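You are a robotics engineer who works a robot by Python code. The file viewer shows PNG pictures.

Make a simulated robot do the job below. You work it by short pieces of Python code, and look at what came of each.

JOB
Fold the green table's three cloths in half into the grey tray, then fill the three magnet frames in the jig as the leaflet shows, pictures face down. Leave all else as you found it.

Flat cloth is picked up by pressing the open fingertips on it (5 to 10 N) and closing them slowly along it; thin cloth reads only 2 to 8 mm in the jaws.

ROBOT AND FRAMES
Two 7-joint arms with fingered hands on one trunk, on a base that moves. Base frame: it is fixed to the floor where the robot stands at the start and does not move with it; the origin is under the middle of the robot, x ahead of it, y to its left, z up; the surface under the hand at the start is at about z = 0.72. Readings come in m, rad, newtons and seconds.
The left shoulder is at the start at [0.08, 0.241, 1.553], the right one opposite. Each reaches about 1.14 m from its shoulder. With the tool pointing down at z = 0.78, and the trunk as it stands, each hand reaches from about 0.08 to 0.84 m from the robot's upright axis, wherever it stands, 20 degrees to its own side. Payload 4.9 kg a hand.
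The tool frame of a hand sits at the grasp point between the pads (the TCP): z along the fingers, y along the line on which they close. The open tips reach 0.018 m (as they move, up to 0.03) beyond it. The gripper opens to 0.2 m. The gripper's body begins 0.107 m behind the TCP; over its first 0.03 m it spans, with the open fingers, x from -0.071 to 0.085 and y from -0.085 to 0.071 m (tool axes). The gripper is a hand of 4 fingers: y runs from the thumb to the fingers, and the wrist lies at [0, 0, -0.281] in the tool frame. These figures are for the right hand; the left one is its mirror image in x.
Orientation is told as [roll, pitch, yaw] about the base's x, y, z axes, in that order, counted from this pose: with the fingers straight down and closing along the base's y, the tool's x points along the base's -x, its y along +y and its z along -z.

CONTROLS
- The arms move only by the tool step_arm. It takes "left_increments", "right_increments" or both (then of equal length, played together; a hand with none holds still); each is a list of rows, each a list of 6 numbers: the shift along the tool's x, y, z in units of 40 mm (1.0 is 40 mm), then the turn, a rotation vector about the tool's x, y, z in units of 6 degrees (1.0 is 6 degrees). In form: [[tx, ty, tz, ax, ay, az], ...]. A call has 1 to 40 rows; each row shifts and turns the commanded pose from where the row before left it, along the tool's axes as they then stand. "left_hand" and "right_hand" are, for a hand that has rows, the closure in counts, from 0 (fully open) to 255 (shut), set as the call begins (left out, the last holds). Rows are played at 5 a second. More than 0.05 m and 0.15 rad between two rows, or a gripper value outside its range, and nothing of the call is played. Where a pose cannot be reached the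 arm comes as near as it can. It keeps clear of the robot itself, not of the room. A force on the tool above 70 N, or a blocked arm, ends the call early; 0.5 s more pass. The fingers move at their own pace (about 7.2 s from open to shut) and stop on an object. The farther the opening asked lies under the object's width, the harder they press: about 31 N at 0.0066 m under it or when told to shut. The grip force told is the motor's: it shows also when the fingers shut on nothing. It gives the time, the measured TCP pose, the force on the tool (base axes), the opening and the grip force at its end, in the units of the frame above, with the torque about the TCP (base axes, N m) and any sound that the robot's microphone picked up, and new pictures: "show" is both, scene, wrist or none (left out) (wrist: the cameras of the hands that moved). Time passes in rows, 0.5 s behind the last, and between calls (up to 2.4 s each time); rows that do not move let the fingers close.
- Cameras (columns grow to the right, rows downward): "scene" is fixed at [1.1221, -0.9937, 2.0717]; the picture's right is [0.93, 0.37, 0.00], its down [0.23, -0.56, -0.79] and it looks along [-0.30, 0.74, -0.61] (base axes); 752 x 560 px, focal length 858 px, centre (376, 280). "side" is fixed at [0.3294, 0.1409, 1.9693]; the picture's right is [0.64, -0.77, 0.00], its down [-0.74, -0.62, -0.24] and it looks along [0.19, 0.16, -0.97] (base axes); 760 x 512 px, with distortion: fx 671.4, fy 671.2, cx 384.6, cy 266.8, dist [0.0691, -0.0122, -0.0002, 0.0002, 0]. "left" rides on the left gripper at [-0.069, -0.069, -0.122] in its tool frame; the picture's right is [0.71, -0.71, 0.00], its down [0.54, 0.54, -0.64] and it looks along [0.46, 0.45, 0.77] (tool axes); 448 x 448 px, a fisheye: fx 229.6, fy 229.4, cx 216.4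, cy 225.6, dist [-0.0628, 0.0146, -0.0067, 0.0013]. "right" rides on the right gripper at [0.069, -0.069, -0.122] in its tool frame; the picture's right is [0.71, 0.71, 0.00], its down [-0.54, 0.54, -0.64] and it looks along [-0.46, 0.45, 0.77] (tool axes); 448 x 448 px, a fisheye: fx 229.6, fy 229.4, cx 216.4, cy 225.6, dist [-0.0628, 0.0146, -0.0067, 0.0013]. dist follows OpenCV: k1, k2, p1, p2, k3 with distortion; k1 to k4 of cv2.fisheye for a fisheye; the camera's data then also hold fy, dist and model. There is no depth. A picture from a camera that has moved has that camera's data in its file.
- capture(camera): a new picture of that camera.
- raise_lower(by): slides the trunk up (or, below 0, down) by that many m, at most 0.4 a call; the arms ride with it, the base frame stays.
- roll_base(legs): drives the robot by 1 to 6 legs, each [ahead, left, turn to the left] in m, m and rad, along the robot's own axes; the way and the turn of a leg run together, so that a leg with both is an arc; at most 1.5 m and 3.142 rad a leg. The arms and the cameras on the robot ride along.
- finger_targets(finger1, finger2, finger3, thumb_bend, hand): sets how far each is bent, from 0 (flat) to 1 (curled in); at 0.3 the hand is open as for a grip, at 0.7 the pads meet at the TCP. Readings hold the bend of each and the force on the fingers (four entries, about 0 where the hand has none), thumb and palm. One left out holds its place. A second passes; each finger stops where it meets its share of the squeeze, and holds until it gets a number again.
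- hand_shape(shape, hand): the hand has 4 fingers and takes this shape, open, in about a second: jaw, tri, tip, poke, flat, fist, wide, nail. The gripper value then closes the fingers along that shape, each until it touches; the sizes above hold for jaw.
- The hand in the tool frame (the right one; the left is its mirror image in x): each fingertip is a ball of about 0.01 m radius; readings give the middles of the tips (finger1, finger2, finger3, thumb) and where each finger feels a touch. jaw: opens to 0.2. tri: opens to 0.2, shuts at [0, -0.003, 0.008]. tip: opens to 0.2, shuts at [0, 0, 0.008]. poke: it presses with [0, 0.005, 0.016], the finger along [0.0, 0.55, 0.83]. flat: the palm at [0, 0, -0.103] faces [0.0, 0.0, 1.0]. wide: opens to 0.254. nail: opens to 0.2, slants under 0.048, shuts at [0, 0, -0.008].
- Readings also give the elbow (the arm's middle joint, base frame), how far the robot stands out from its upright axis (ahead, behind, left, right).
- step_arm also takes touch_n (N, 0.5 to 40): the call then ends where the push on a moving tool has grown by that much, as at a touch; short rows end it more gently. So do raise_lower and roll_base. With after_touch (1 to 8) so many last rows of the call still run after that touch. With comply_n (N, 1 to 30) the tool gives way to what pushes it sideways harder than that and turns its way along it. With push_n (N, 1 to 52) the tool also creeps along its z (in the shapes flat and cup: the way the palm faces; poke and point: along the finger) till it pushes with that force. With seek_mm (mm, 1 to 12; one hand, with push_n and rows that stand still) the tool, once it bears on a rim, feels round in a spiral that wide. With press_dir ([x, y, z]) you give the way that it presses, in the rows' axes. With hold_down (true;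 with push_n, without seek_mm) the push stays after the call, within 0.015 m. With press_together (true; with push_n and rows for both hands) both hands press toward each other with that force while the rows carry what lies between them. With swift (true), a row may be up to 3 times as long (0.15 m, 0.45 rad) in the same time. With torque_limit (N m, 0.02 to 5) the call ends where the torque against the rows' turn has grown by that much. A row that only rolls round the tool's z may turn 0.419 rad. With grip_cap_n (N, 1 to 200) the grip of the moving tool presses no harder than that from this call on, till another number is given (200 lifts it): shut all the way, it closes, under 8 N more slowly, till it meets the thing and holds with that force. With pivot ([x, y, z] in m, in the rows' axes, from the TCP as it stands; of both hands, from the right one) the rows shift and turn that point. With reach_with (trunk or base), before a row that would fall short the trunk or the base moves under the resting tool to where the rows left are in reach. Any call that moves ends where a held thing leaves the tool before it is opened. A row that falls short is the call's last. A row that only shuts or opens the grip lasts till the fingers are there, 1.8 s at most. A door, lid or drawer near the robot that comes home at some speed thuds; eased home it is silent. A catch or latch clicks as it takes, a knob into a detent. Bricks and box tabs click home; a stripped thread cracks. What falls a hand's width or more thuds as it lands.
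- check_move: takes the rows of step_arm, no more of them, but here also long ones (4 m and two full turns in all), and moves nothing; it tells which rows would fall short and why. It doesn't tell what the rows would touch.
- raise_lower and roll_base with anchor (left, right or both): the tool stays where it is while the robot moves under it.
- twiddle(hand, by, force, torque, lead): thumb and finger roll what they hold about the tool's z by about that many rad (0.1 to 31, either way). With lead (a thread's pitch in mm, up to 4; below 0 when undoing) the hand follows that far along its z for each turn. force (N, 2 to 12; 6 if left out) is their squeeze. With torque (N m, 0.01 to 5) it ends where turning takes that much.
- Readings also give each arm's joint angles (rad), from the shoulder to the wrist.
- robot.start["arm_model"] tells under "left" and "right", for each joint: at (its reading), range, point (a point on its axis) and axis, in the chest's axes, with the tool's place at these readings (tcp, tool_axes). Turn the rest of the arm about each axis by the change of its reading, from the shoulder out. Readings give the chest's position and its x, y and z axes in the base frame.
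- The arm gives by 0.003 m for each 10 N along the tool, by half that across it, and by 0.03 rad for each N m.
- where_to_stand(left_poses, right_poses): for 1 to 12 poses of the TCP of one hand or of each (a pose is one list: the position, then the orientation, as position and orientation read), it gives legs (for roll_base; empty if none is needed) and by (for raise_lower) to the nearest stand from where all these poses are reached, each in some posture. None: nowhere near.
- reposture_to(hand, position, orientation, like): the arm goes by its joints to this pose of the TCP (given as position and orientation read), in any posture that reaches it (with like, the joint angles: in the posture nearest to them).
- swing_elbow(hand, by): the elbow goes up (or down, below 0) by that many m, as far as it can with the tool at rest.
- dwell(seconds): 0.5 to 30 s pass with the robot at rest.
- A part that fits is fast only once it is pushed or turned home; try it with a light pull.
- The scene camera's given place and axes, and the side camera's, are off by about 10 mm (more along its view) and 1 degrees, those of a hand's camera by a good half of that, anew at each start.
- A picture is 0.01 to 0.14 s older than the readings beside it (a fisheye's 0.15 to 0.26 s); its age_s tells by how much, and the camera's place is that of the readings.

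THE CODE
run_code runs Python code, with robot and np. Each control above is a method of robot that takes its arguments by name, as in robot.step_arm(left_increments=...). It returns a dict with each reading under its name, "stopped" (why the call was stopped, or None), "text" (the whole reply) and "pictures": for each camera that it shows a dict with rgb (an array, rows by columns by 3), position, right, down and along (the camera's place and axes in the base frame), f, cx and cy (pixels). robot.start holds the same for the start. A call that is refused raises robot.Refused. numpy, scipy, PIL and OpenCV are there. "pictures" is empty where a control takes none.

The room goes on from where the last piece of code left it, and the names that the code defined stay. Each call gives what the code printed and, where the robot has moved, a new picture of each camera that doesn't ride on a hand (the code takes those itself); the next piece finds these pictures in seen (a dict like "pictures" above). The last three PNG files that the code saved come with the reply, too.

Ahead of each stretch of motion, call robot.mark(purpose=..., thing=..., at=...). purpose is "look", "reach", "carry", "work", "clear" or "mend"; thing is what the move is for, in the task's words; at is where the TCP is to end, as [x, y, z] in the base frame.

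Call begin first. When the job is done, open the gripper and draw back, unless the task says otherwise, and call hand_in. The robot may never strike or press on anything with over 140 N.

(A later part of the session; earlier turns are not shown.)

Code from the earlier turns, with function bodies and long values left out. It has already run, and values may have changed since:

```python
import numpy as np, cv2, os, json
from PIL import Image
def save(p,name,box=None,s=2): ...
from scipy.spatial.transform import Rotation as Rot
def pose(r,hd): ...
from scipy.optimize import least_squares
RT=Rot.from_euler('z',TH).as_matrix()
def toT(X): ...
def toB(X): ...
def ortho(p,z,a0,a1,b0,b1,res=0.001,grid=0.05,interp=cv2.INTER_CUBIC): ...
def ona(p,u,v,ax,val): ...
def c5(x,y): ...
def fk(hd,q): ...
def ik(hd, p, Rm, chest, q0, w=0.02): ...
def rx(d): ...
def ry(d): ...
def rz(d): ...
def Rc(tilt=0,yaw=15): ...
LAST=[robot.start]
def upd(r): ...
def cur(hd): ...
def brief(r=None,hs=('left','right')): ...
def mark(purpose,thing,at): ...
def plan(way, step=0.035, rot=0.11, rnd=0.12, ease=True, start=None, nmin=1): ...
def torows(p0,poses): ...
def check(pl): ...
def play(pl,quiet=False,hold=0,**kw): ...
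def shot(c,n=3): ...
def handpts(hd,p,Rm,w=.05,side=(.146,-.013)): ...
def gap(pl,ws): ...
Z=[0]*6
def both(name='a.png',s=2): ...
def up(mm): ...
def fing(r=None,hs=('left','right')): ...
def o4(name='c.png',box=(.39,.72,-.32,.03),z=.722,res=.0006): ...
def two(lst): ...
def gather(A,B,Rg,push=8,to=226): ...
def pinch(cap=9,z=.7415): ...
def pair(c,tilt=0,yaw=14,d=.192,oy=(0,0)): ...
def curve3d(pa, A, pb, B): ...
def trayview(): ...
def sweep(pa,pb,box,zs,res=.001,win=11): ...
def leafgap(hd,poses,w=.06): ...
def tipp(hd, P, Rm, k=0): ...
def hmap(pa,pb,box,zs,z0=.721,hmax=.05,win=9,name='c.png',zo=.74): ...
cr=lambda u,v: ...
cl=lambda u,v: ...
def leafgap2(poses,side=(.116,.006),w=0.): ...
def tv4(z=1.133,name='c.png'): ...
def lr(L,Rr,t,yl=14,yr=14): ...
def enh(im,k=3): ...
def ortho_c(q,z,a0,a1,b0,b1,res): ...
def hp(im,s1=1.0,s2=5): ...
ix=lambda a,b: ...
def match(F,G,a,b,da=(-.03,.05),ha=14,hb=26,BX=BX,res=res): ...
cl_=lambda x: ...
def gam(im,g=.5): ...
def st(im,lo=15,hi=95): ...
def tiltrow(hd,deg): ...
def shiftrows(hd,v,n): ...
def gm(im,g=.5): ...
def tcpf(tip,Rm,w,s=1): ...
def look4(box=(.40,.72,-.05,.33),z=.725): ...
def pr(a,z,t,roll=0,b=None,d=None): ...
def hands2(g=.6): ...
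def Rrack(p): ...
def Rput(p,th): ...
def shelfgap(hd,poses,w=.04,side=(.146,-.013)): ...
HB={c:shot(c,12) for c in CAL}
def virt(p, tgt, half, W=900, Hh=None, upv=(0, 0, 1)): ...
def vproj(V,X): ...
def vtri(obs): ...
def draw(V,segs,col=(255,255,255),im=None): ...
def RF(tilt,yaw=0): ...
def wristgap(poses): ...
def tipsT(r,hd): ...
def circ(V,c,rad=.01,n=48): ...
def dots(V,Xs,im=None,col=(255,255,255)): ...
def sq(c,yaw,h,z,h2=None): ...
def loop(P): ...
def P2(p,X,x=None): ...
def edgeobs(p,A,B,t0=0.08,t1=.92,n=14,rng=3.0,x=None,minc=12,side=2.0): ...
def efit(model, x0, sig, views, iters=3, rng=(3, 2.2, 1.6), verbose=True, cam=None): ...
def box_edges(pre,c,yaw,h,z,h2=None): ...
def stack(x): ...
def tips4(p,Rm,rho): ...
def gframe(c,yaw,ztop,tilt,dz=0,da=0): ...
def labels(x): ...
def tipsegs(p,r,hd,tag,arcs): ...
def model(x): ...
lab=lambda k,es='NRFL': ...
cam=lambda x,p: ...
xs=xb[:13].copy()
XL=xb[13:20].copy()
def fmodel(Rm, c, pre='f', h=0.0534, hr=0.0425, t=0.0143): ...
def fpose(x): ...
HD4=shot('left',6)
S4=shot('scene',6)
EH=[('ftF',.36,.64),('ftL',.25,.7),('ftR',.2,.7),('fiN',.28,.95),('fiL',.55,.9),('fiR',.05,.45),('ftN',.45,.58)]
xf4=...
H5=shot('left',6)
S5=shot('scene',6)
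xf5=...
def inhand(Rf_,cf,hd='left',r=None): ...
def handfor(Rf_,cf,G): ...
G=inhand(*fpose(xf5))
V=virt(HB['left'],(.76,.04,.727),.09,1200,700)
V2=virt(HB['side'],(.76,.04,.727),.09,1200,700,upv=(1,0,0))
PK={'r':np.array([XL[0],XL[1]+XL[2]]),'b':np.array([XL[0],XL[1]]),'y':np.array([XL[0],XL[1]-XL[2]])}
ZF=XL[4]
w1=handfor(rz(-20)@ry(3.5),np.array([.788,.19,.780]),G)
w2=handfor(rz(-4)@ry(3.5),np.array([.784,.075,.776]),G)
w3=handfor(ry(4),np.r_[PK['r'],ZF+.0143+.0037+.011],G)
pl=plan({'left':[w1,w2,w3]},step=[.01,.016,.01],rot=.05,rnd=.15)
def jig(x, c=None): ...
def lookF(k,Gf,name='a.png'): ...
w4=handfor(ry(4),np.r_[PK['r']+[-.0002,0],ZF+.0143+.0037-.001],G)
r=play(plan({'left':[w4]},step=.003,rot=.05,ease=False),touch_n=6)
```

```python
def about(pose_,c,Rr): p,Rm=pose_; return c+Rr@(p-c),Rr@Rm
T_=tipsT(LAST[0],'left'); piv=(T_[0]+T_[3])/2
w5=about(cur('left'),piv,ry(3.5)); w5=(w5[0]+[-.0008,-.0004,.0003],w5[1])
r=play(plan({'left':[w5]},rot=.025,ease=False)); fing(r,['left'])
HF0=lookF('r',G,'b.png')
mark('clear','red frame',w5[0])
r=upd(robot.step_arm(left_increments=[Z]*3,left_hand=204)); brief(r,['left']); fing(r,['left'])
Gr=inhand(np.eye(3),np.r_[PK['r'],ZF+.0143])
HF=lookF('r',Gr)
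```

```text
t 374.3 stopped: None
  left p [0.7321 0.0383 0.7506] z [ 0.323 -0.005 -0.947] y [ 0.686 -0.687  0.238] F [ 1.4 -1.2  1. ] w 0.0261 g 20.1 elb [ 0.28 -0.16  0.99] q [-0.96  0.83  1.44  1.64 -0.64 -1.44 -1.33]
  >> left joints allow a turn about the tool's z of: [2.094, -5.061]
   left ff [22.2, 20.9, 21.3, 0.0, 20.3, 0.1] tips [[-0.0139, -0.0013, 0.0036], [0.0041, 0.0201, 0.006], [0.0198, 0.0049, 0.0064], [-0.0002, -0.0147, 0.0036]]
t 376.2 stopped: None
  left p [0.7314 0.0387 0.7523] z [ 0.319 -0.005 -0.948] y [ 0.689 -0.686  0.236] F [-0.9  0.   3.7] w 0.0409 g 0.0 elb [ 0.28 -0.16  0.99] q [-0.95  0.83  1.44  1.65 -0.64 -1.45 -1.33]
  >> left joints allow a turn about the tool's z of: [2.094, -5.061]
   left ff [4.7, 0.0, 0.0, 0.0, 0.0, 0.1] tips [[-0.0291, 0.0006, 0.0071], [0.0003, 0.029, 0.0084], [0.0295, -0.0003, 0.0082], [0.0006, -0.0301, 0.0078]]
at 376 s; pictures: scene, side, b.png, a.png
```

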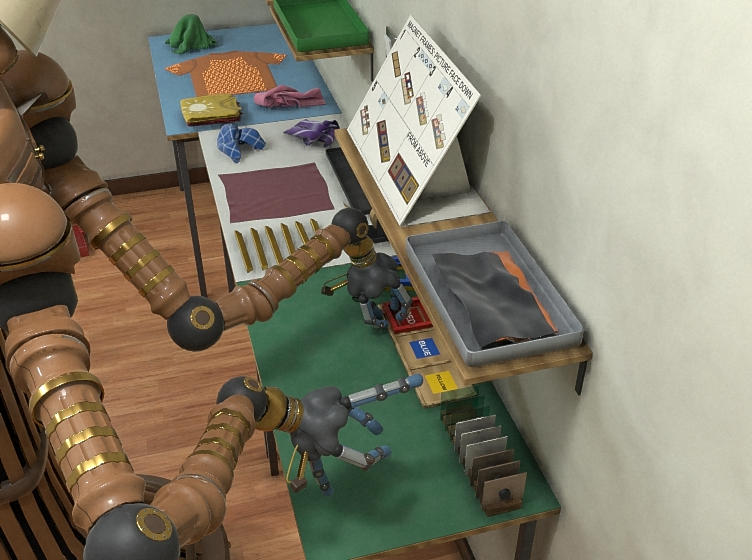

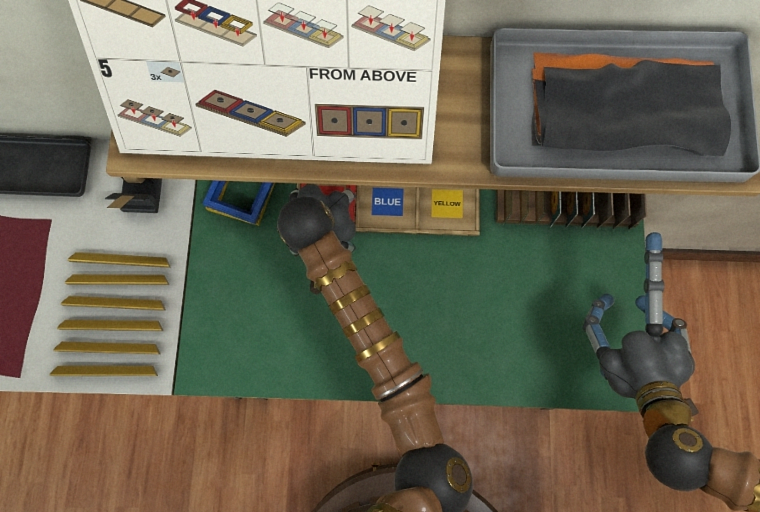

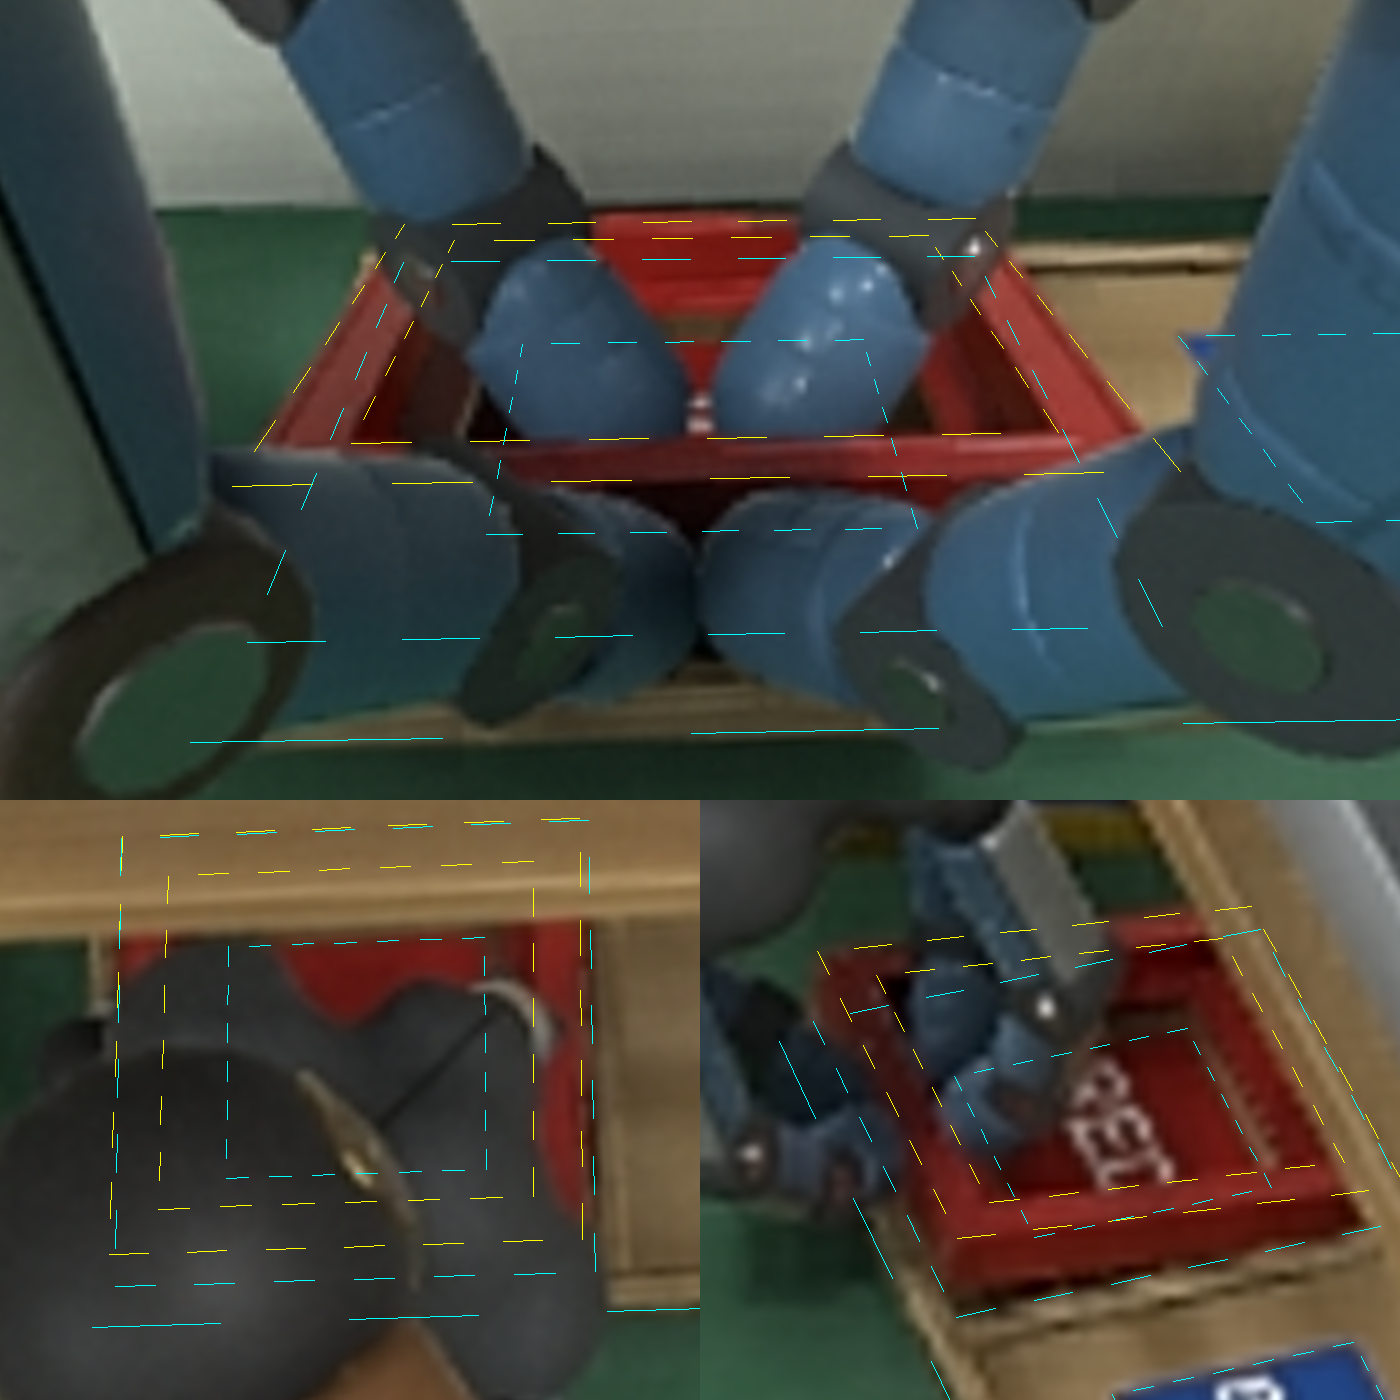

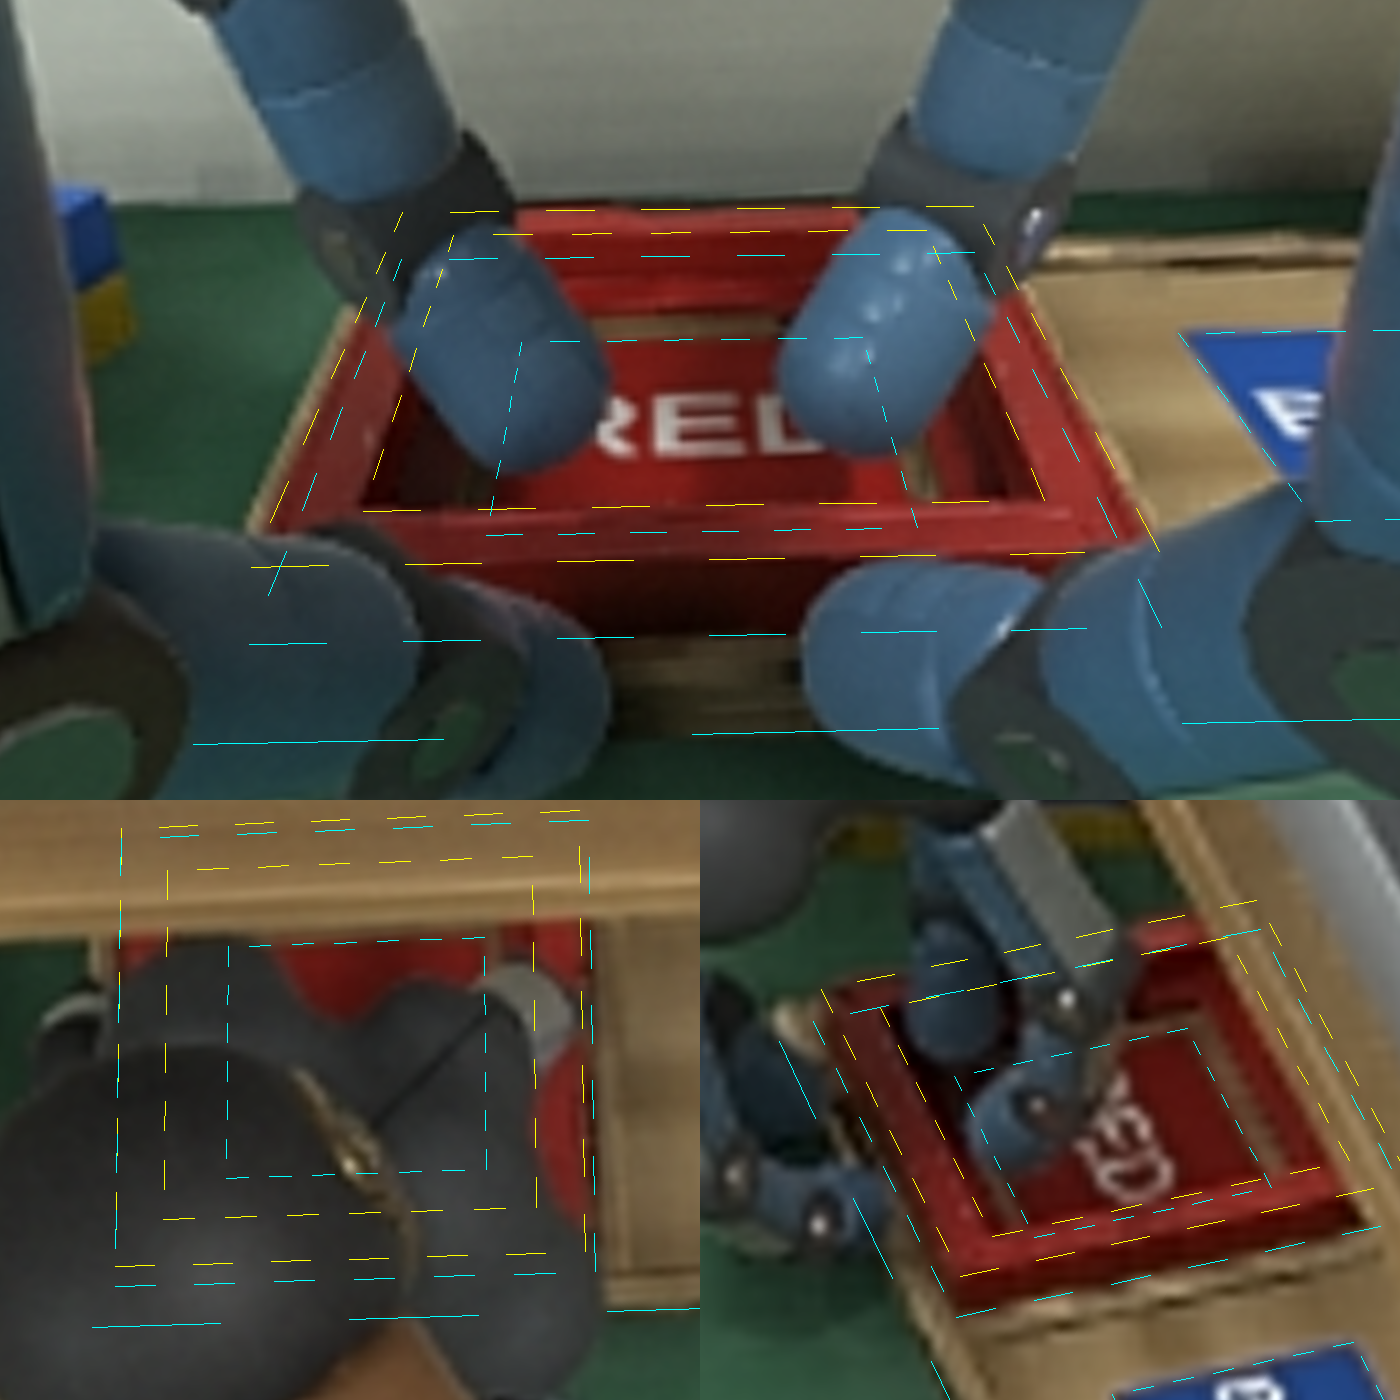

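```python
p_,R_=cur('left')
g0=gframe(xs[3:5],xs[5],.7496,14,.018,-.002)
mark('reach','blue frame',g0[0]-[0,0,.018])
pl=plan({'left':[(p_+[-.001,.002,.022],RF(18,0)),((.728,.12,.782),RF(18,-9)),((.742,.205,.780),RF(16,-17)),g0]},step=[.008,.02,.02,.008],rot=.06,rnd=.08)
print(wristgap(pl['left'][1]).min(),min(tips4(*q,.03)[:,2].min() for q in pl['left'][1][4:]))
r=play(pl)
HG=shot('left',6); SG={c:shot(c,6) for c in('side','scene')}
def flat(x,zt): return fmodel(rz(x[2]),np.array([x[0],x[1],zt+x[3]]))
EG=[('ftF',.25,.75),('ftL',.45,.9),('ftR',.05,.5),('fiN',.42,.58),('fiN',.05,.15),('fiN',.85,.95),('fiL',.7,.95),('fiR',.05,.3),('fbN',.42,.58),('ftN',.3,.95)]
xg=efit(lambda x:flat(x,.7496),[*xs[3:6],0],[.004,.004,3,.0007],[(HG,EG),(SG['scene'],[('fbR',.05,.6),('fiR',.1,.55)])]); print(xg.round(4))
V=virt(HG,(.78,.21,.745),.085,1000,800); M=flat(xg,.7496)
save(draw(V,[M[k+e] for k in('ft','fi') for e in 'NRFL']+[M['fbN']],col=(255,255,0)),'a.png',s=1)
M=fmodel(np.eye(3),np.r_[PK['r'],ZF+.0143])
ims=[draw(v,[M[k+e] for k in('ft','fi') for e in 'NRFL'],col=(255,255,0)) for v in (virt(SG['side'],(.77,.038,.735),.08,700,600,upv=(1,0,0)),virt(SG['scene'],(.77,.038,.735),.08,700,600))]
Image.fromarray(np.hstack(ims)).save('b.png')
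```

```text
0.01 0.7572182722313244
t 379.9 stopped: None
  left p [0.7466 0.2228 0.7685] z [ 0.228 -0.082 -0.97 ] y [ 0.422 -0.89   0.175] F [ 0.6 -1.1  0.4] w 0.0403 g 0.0 elb [ 0.38 -0.03  1.  ] q [-0.48  0.85  1.26  1.49 -0.59 -1.64 -1.91]
  >> left joints allow a turn about the tool's z of: [1.396, -5.236]
  left {'ftF': (6, -0.14, 0.08), 'ftL': (5, -0.27, 0.07), 'ftR': (6, -0.12, 0.13), 'fiN': (10, -0.16, 0.23), 'fiL': (2, -0.73, 0.07), 'fiR': (4, -0.1, 0.06), 'fbN': (4, 0.16, 0.12), 'ftN': (8, -0.04, 0.52)}
  scene {'fbR': (8, -0.29, 0.14), 'fiR': (7, -0.54, 0.12)}
[  0.7936   0.2093 -18.245    0.0007]
at 380 s; pictures: scene, side, a.png, b.png
```

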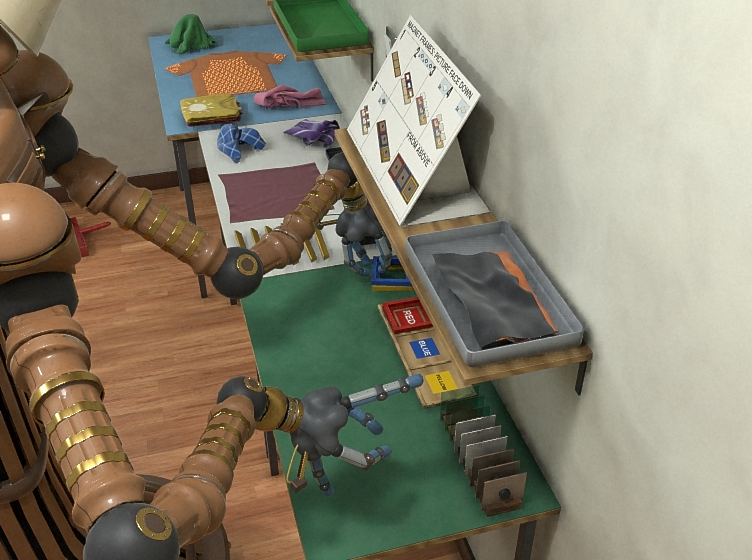

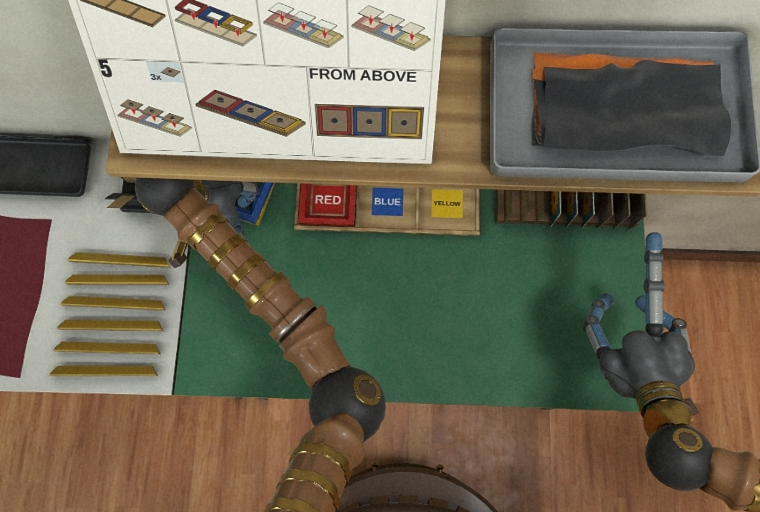

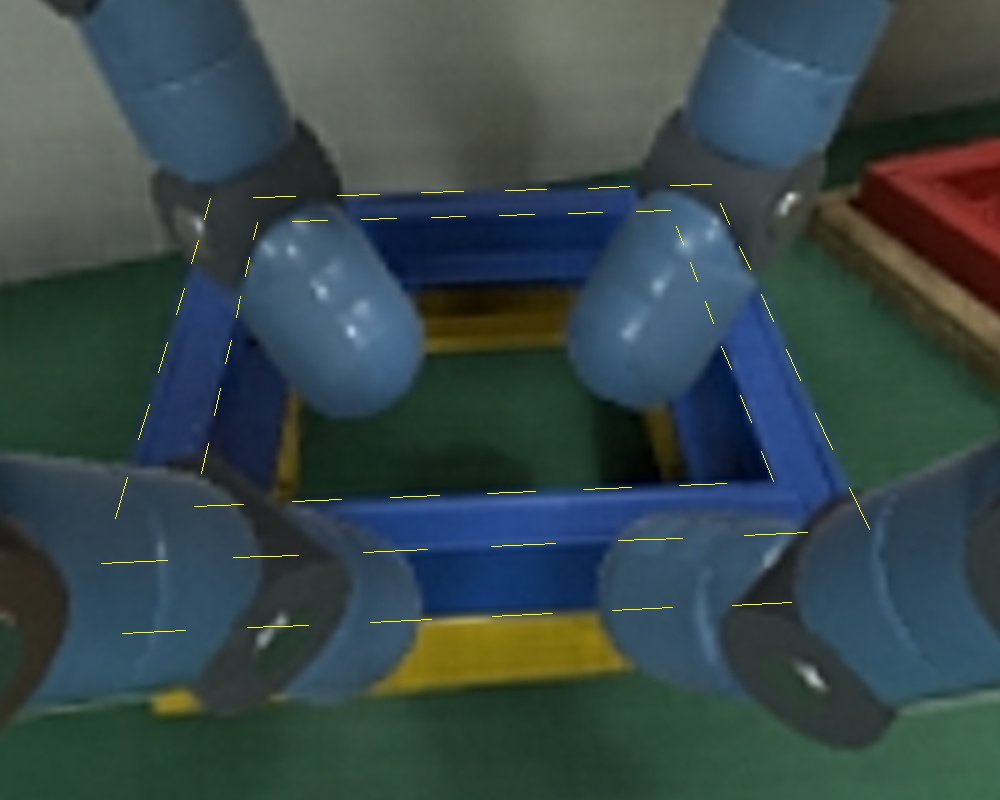

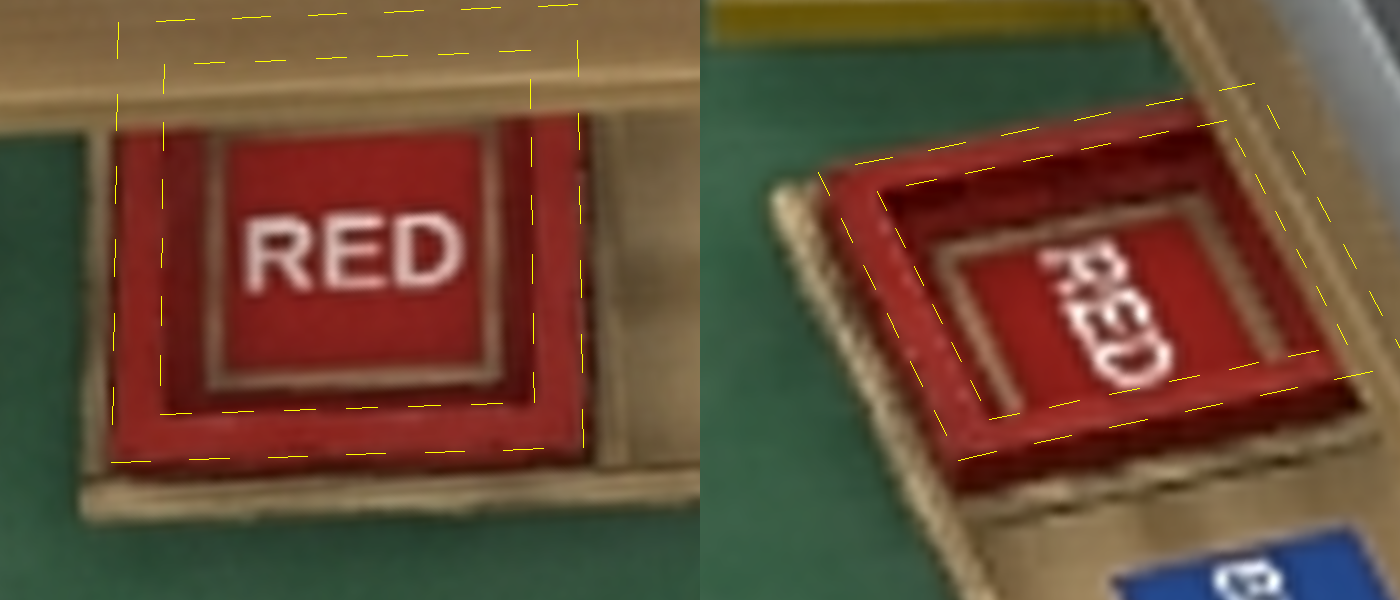

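```python
def takeframe(xg,zt,tilt,nm,lift=.013,t2=22):
    g1=gframe(xg[:2],xg[2],zt,tilt,0,-.0003)
    mark('reach',nm,g1[0])
    r=play(plan({'left':[g1]},step=.005,rot=.04,ease=False))
    r=upd(robot.step_arm(left_increments=[Z]*7,left_hand=255,grip_cap_n=20)); fing(r,['left']); print(r['left_grip_force'],r['left_touch'])
    tgt=(g1[0]+rz(xg[2])@[-.004,0,lift],RF(t2,xg[2])); mark('carry',nm,tgt[0])
    r=play(plan({'left':[tgt]},step=.002,rot=.035,ease=False),hold=1); fing(r,['left']); print(r['left_touch'])
    Hh=shot('left',6); Ss=shot('scene',6); p,Rm=cur('left'); Rf_,cf=Rm@G[0],p+Rm@G[1]
    e=Rot.from_matrix(Rf_).as_euler('ZYX',degrees=True)
    xf=efit(lambda x:fmodel(*fpose(x)),[*cf,*e],[.004,.004,.004,3,4,3],[(Hh,EH),(Ss,[('fbR',.05,.6),('ftN',.03,.25),('fiR',.1,.55)])],iters=4,rng=(4,3,2,1.6)); print(np.r_[cf,e].round(4),xf.round(4))
    M=fmodel(*fpose(xf)); E=[M[k+e] for k in('ft','fi') for e in 'NRFL']
    Image.fromarray(np.hstack([draw(virt(Hh,cf-[.012,0,.01],.085,900,700),E,col=(255,255,255)),draw(virt(Ss,cf-[.012,0,.01],.08,700,700),E+[M['fbR']],col=(255,255,255))])).save('a.png')
    return xf
xf=takeframe(xg,.7500,7,'blue frame')
```

```text
t 381.1 stopped: None
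  left p [0.7473 0.2252 0.7544] z [ 0.116 -0.039 -0.993] y [ 0.442 -0.893  0.087] F [ 0.7 -0.8  1. ] w 0.0403 g 0.0 elb [ 0.39 -0.02  1.01] q [-0.43  0.87  1.21  1.37 -0.7  -1.65 -1.84]
  >> left joints allow a turn about the tool's z of: [1.396, -5.061]
   left ff [17.5, 17.4, 23.0, 0.0, 14.5, 0.0] tips [[-0.0129, -0.0074, 0.0054], [0.0057, 0.018, 0.0061], [0.0169, 0.0084, 0.007], [0.0002, -0.0181, 0.0053]]
19.8 [[-0.0073, -0.0039, 0.0084], [0.0038, 0.0141, 0.0137], [0.0137, 0.0047, 0.0149], [0.0034, -0.0121, 0.0056]]
t 385.5 stopped: None
  left p [0.743  0.2257 0.7674] z [ 0.347 -0.113 -0.931] y [ 0.402 -0.879  0.257] F [ 1.8  0.  -1.2] w 0.0232 g 19.9 elb [ 0.36 -0.04  0.98] q [-0.52  0.81  1.33  1.58 -0.45 -1.61 -1.95]
  >> left joints allow a turn about the tool's z of: [1.396, -5.585]
   left ff [21.6, 18.0, 22.7, 0.0, 14.4, 0.1] tips [[-0.0127, -0.0072, 0.0043], [0.0057, 0.018, 0.0061], [0.0169, 0.0084, 0.007], [0.0001, -0.0169, 0.0058]]
[[-0.0082, -0.0041, 0.0121], [0.0034, 0.0149, 0.0139], [0.0135, 0.0052, 0.015], [0.0025, -0.0115, 0.0059]]
  left {'ftF': (4, -0.06, 0.82), 'ftL': (7, 0.17, 0.32), 'ftR': (3, -0.04, 0.96), 'fiN': (2, 0.24, 0.38), 'fiL': (5, -0.12, 0.13), 'fiR': (3, -0.14, 1.08), 'ftN': (4, -0.18, 0.37)}
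  scene {'fbR': (6, -0.39, 0.36), 'ftN': (4, 0.09, 0.73), 'fiR': (6, 0.98, 0.74)}
[  0.7914   0.2081   0.7651 -19.6035   4.3357   0.9183] [  0.793    0.2061   0.7633 -15.3116   5.9903   3.1948]
at 386 s; pictures: scene, side, a.png
```

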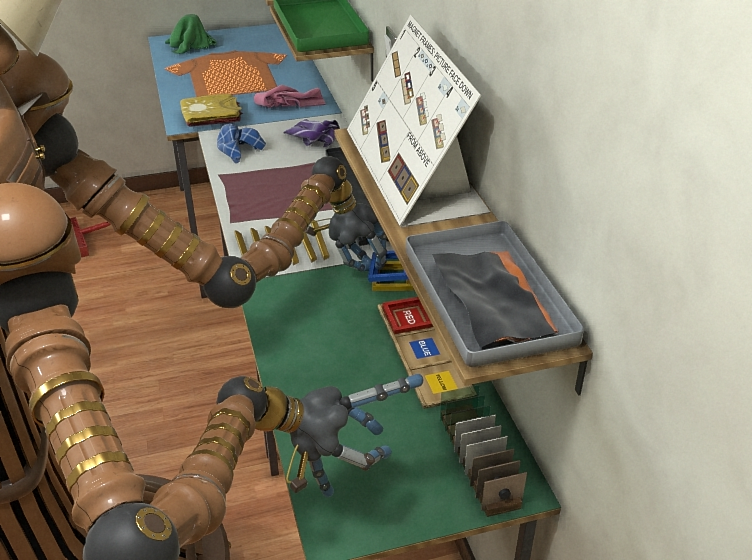

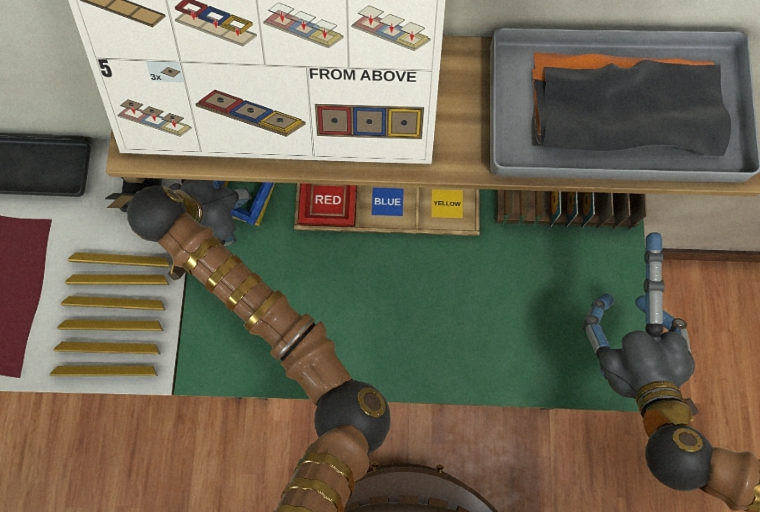

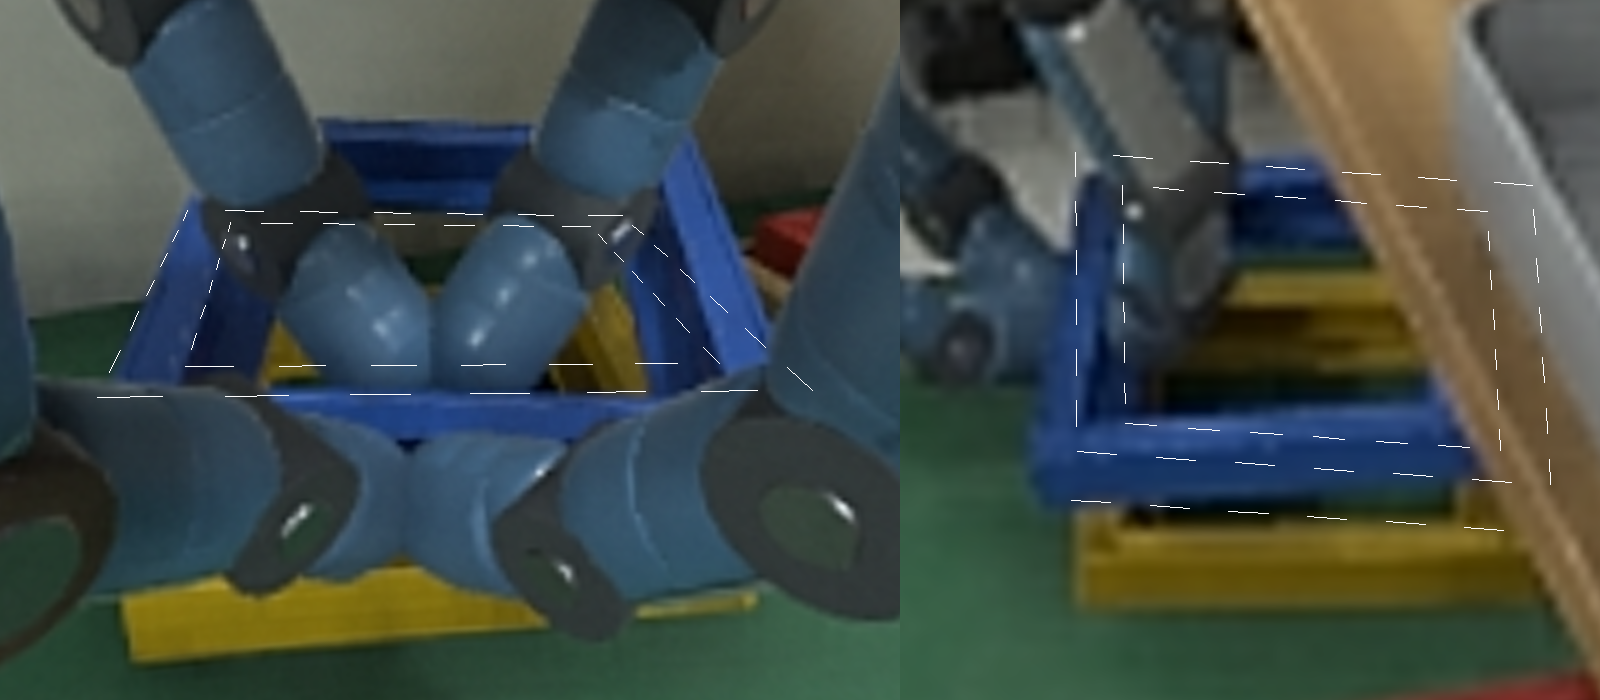

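```python
Hh=shot('left',8); Ss=shot('scene',8); Sd=shot('side',8); p,Rm=cur('left'); cf=p+Rm@G[1]
VV=virt(Hh,cf-[.012,0,.01],.085,900,700); VC=virt(Ss,cf-[.012,0,.01],.08,700,700)
def lfit(model,x0,sig,obs):
    # obs: (view,edge name,u,v): point on that edge
    x0=np.array(x0,float)
    def res(x):
        M=model(x); o=[]
        for V,nm,u,v in obs:
            a,b=vproj(V,np.array(M[nm])); d=(b-a)/np.linalg.norm(b-a); e=np.array([u,v])-a; o.append((d[0]*e[1]-d[1]*e[0])/3)
        return np.r_[o,(x-x0)/np.array(sig)]
    s=least_squares(res,x0,x_scale=sig); print('res',(s.fun[:len(obs)]*3).round(0)); return s.x
obs=[(VV,'ftF',320,117),(VV,'ftF',535,127),(VV,'ftR',692,135),(VV,'ftR',768,345),(VV,'ftL',192,198),(VV,'ftL',112,378),(VV,'fiN',290,392),(VV,'fiN',690,400),(VV,'fiR',662,205),(VV,'fiR',724,378),(VC,'fbR',145,512),(VC,'fbR',550,483),(VC,'fiR',190,425),(VC,'fiR',520,400)]
x1=lfit(lambda x:fmodel(*fpose(x)),[.788,.203,.772,-26,-9,0],[.01,.01,.01,10,10,10],obs); print(x1.round(4))
EH2=[('ftF',.36,.7),('ftL',.4,.75),('ftR',.3,.85),('fiN',.25,.9),('fiL',.55,.85),('fiR',.05,.5),('ftN',.45,.6),('fiF',.4,.7)]
xf=efit(lambda x:fmodel(*fpose(x)),x1,[.003,.003,.003,3,3,3],[(Hh,EH2),(Ss,[('fbR',.05,.6),('fiR',.1,.55)]),(Sd,[('ftR',.1,.5),('fiR',.1,.5)])],iters=3,rng=(2.5,2,1.6)); print(xf.round(4))
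M=fmodel(*fpose(xf)); E=[M[k+e] for k in('ft','fi') for e in 'NRFL']
Image.fromarray(np.hstack([draw(VV,E),draw(VC,E+[M['fbR']])])).save('a.png')
G2=inhand(*fpose(xf)); print('tips in frame',((tipsT(LAST[0],'left')-xf[:3])@fpose(xf)[0]).round(4))
```

```text
res [ 2. -1.  2. -4. -2.  2.  2. -2. -3.  5.  2.  3. -2. -2.]
[  0.7874   0.2036   0.772  -22.6856  -9.878    1.9627]
  left {'ftF': (5, 0.07, 0.21), 'ftL': (5, 0.04, 0.16), 'ftR': (7, -0.16, 0.18), 'fiN': (10, -0.34, 0.61), 'fiL': (4, -1.14, 0.16), 'fiR': (6, -0.02, 0.09), 'ftN': (3, 1.04, 0.47), 'fiF': (4, -0.05, 0.13)}
  scene {'fbR': (8, -0.32, 0.13), 'fiR': (7, 0.11, 0.12)}
  side {'ftR': (1, -0.68, 0.0), 'fiR': (5, -0.57, 0.08)}
[  0.7864   0.2036   0.773  -22.3598  -9.5708   2.0474]
tips in frame [[-0.0614 -0.0009 -0.0046]
 [-0.0306 -0.0035  0.    ]
 [-0.0304  0.0113 -0.0009]
 [-0.0601  0.0151 -0.0059]]
at 386 s; pictures: a.png
```

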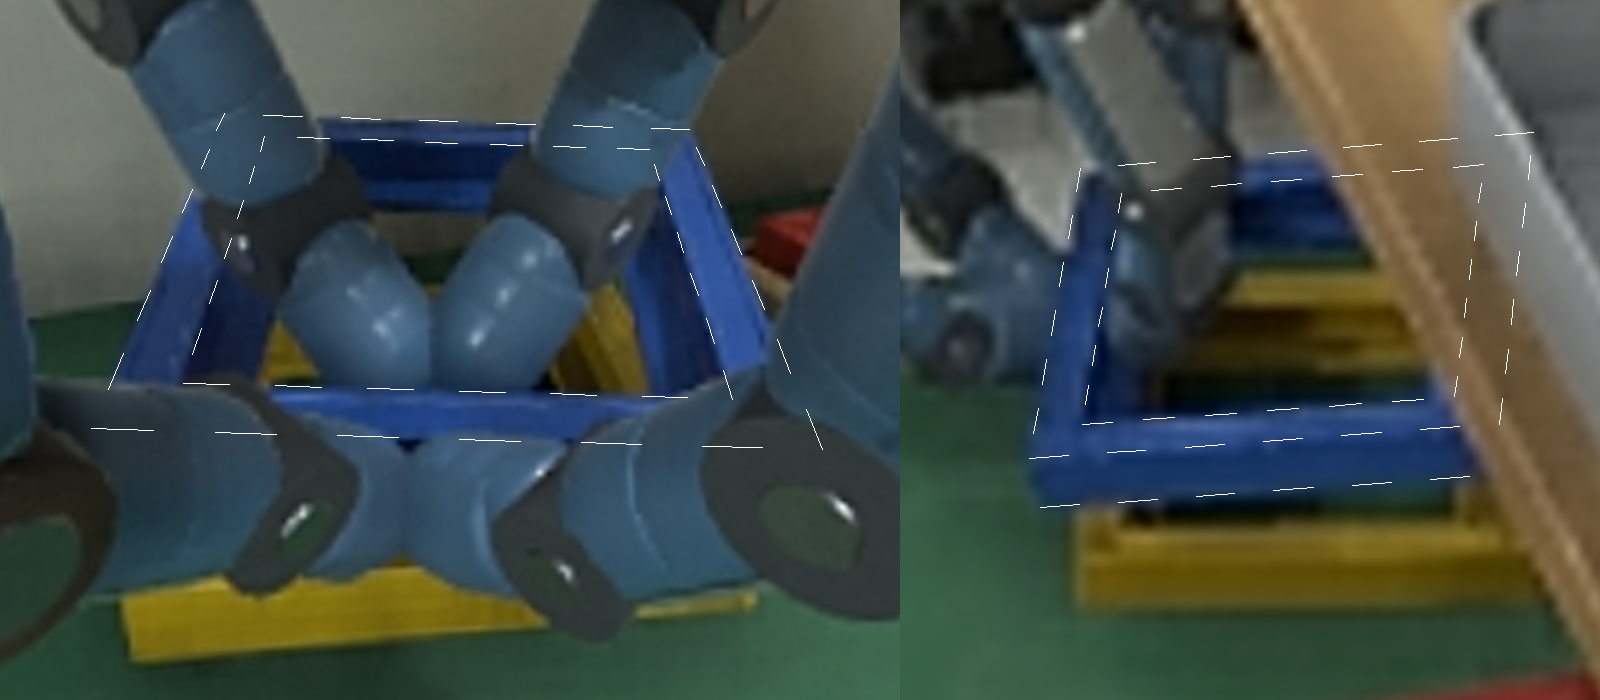

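```python
w1=handfor(rz(-16)@ry(-7),np.array([.784,.15,.775]),G2)
w2=handfor(rz(-2)@ry(-2),np.array([.783,-.05,.770]),G2)
w3=handfor(ry(4),np.r_[PK['b'],ZF+.0143+.0037+.013],G2)
pl=plan({'left':[w1,w2,w3]},step=[.015,.022,.008],rot=.05,rnd=.1); print(wristgap(pl['left'][1]),w3[0])
def lowest(pl,Gf):
    o=[]
    for p,Rm in pl['left'][1]:
        M=fmodel(Rm@Gf[0],p+Rm@Gf[1]); C=np.array([M['fb'+e][0] for e in 'NRFL']); o.append((C[:,1].max().round(3),C[:,2].min().round(3)))
    return np.array(o).T
print(lowest(pl,G2))
mark('carry','blue frame',w3[0]-[0,0,.013])
r=play(pl); fing(r,['left'])
HF=lookF('b',G2)
```

```text
[0.034 0.032 0.029 0.027 0.025 0.024 0.022 0.021 0.02  0.019 0.018 0.018 0.017 0.016 0.015 0.016 0.016 0.017 0.017] [ 0.736  -0.0742  0.7634]
[[ 0.267  0.255  0.24   0.225  0.208  0.187  0.166  0.144  0.122  0.1    0.079  0.057  0.035  0.015  0.001 -0.007 -0.015 -0.022 -0.025]
 [ 0.749  0.75   0.752  0.753  0.754  0.754  0.754  0.754  0.754  0.754  0.754  0.754  0.754  0.754  0.753  0.75   0.745  0.741  0.74 ]]
t 389.8 stopped: None
  left p [ 0.7366 -0.0745  0.7638] z [ 0.141 -0.008 -0.99 ] y [ 0.749 -0.653  0.112] F [0.6 0.4 0.7] w 0.0232 g 19.2 elb [ 0.3  -0.19  1.03] q [-0.96  0.96  1.36  1.43 -0.87 -1.52 -1.08]
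  >> left joints allow a turn about the tool's z of: [2.269, -4.189]
   left ff [21.6, 18.2, 22.6, 0.1, 14.4, 0.0] tips [[-0.0127, -0.0072, 0.0043], [0.0057, 0.018, 0.0061], [0.0169, 0.0084, 0.007], [0.0001, -0.0169, 0.0058]]
at 390 s; pictures: scene, side, a.png
```

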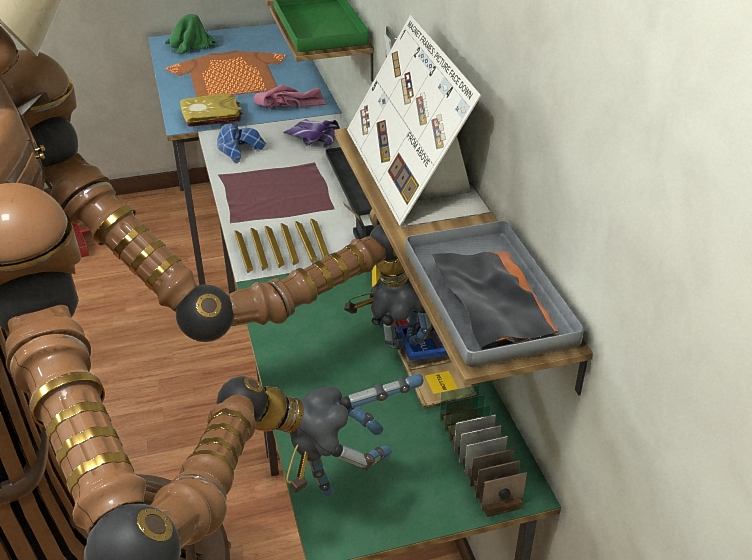

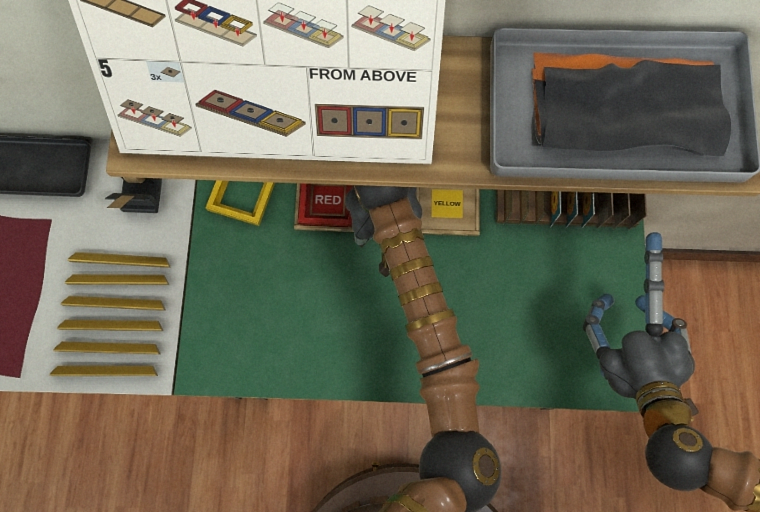

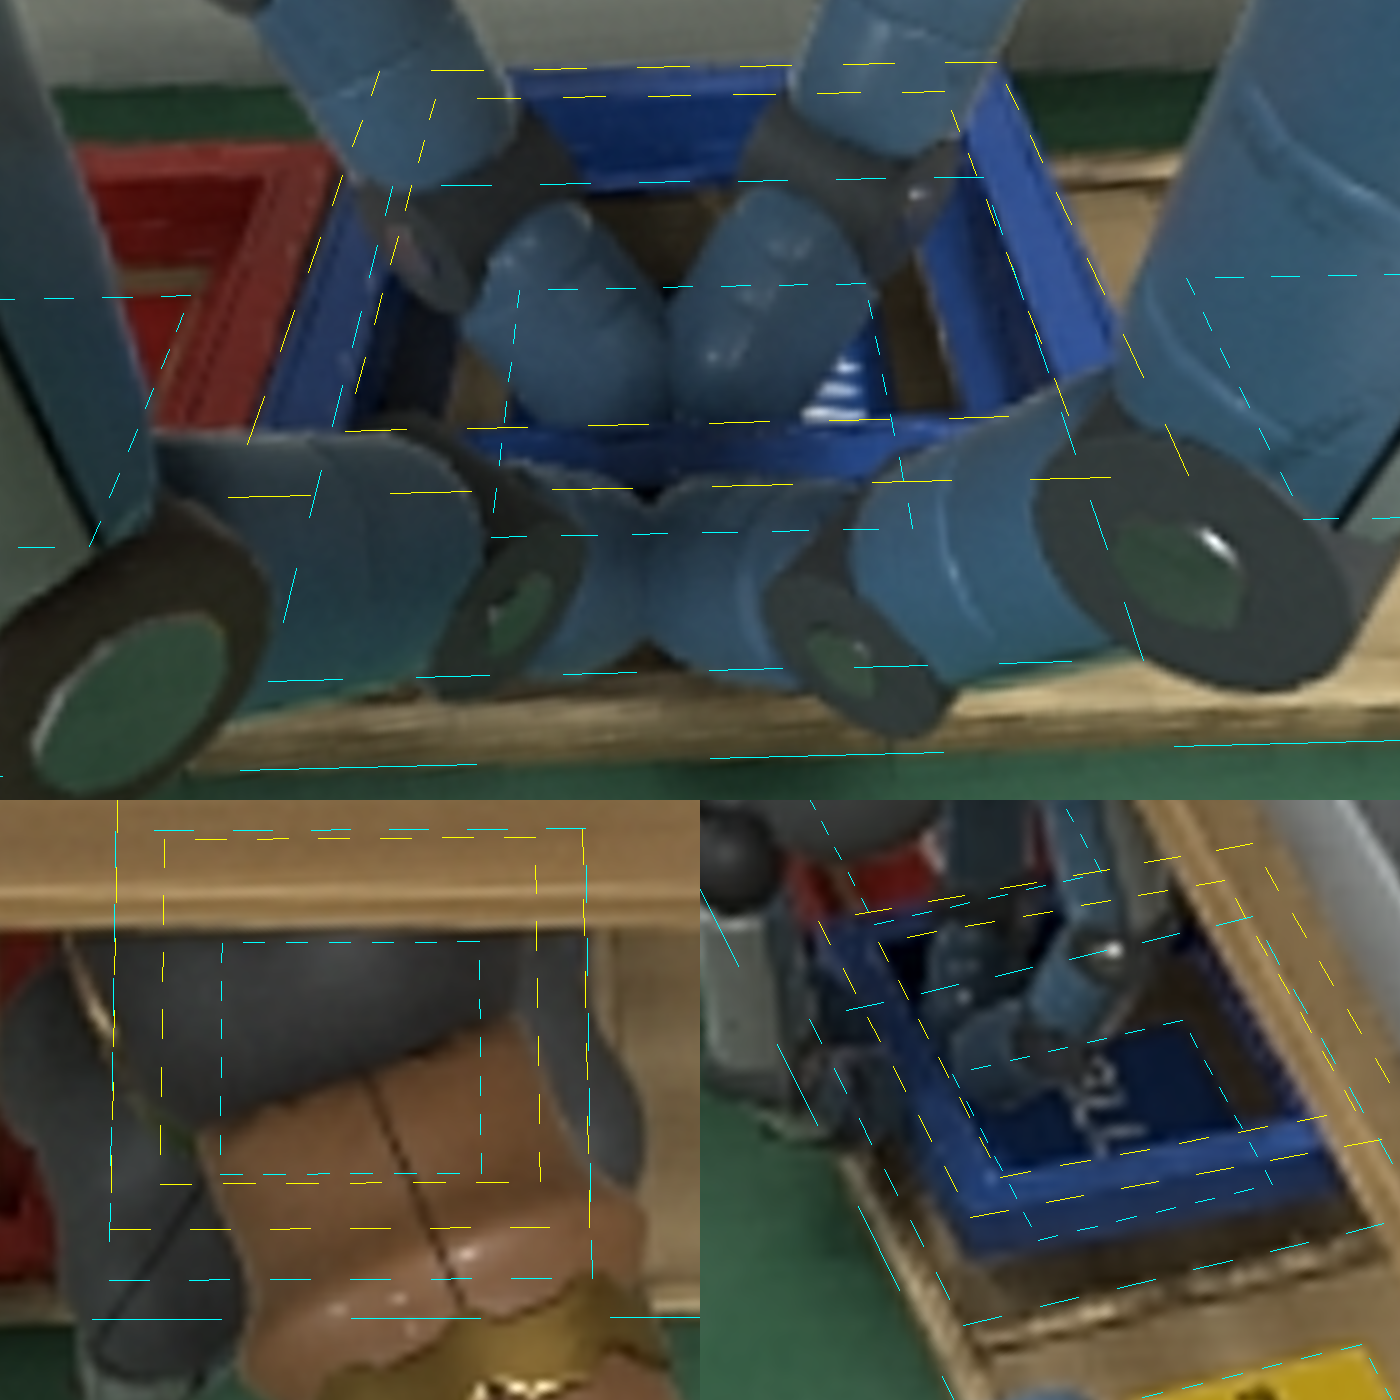

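```python
def putframe(k,Gf,nm,pitch=5.0):
    w4=handfor(ry(pitch),np.r_[PK[k]+[-.0003,0],ZF+.0143+.0534*np.sin(np.radians(pitch))-.0005],Gf)
    r=play(plan({'left':[w4]},step=.003,rot=.05,ease=False),touch_n=6); fing(r,['left']); print(w4[0],tipsT(r,'left'))
    lookF(k,Gf,'b.png')
    mark('clear',nm,w4[0])
    r=upd(robot.step_arm(left_increments=[Z,Z,up(.7),up(.7)],left_hand=204)); brief(r,['left']); fing(r,['left'])
    return lookF(k,inhand(np.eye(3),np.r_[PK[k],ZF+.0143]))
HF=putframe('b',G2,'blue frame')
```

```text
t 391.4 stopped: None
  left p [ 0.7355 -0.0743  0.7515] z [ 0.119 -0.008 -0.993] y [ 0.751 -0.653  0.096] F [ 1.  -0.8  2.2] w 0.0232 g 20.1 elb [ 0.3  -0.18  1.03] q [-0.94  0.95  1.36  1.39 -0.87 -1.52 -1.07]
  >> left joints allow a turn about the tool's z of: [2.269, -4.189]
   left ff [20.7, 17.9, 23.2, 0.0, 15.1, 0.1] tips [[-0.0127, -0.0072, 0.0043], [0.0051, 0.018, 0.0064], [0.0169, 0.0084, 0.007], [0.0001, -0.0169, 0.0058]]
[ 0.7358 -0.0742  0.7517] [[ 0.7223 -0.0793  0.7456]
 [ 0.7531 -0.0822  0.7472]
 [ 0.7536 -0.067   0.7466]
 [ 0.7235 -0.0632  0.7441]]
t 393.2 stopped: None
  left p [ 0.7356 -0.0741  0.7531] z [ 0.118 -0.01  -0.993] y [ 0.751 -0.653  0.096] F [ 0.9 -0.8  0.1] w 0.0403 g 0.0 elb [ 0.3  -0.18  1.03] q [-0.94  0.95  1.36  1.4  -0.87 -1.53 -1.07]
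  >> left joints allow a turn about the tool's z of: [2.269, -4.189]
   left ff [0.0, 0.0, 0.1, 0.1, 0.1, 0.0] tips [[-0.0303, 0.0005, 0.0079], [0.0001, 0.03, 0.0073], [0.0303, -0.0003, 0.0086], [-0.0001, -0.0303, 0.008]]
at 393 s; pictures: scene, side, b.png, a.png
```

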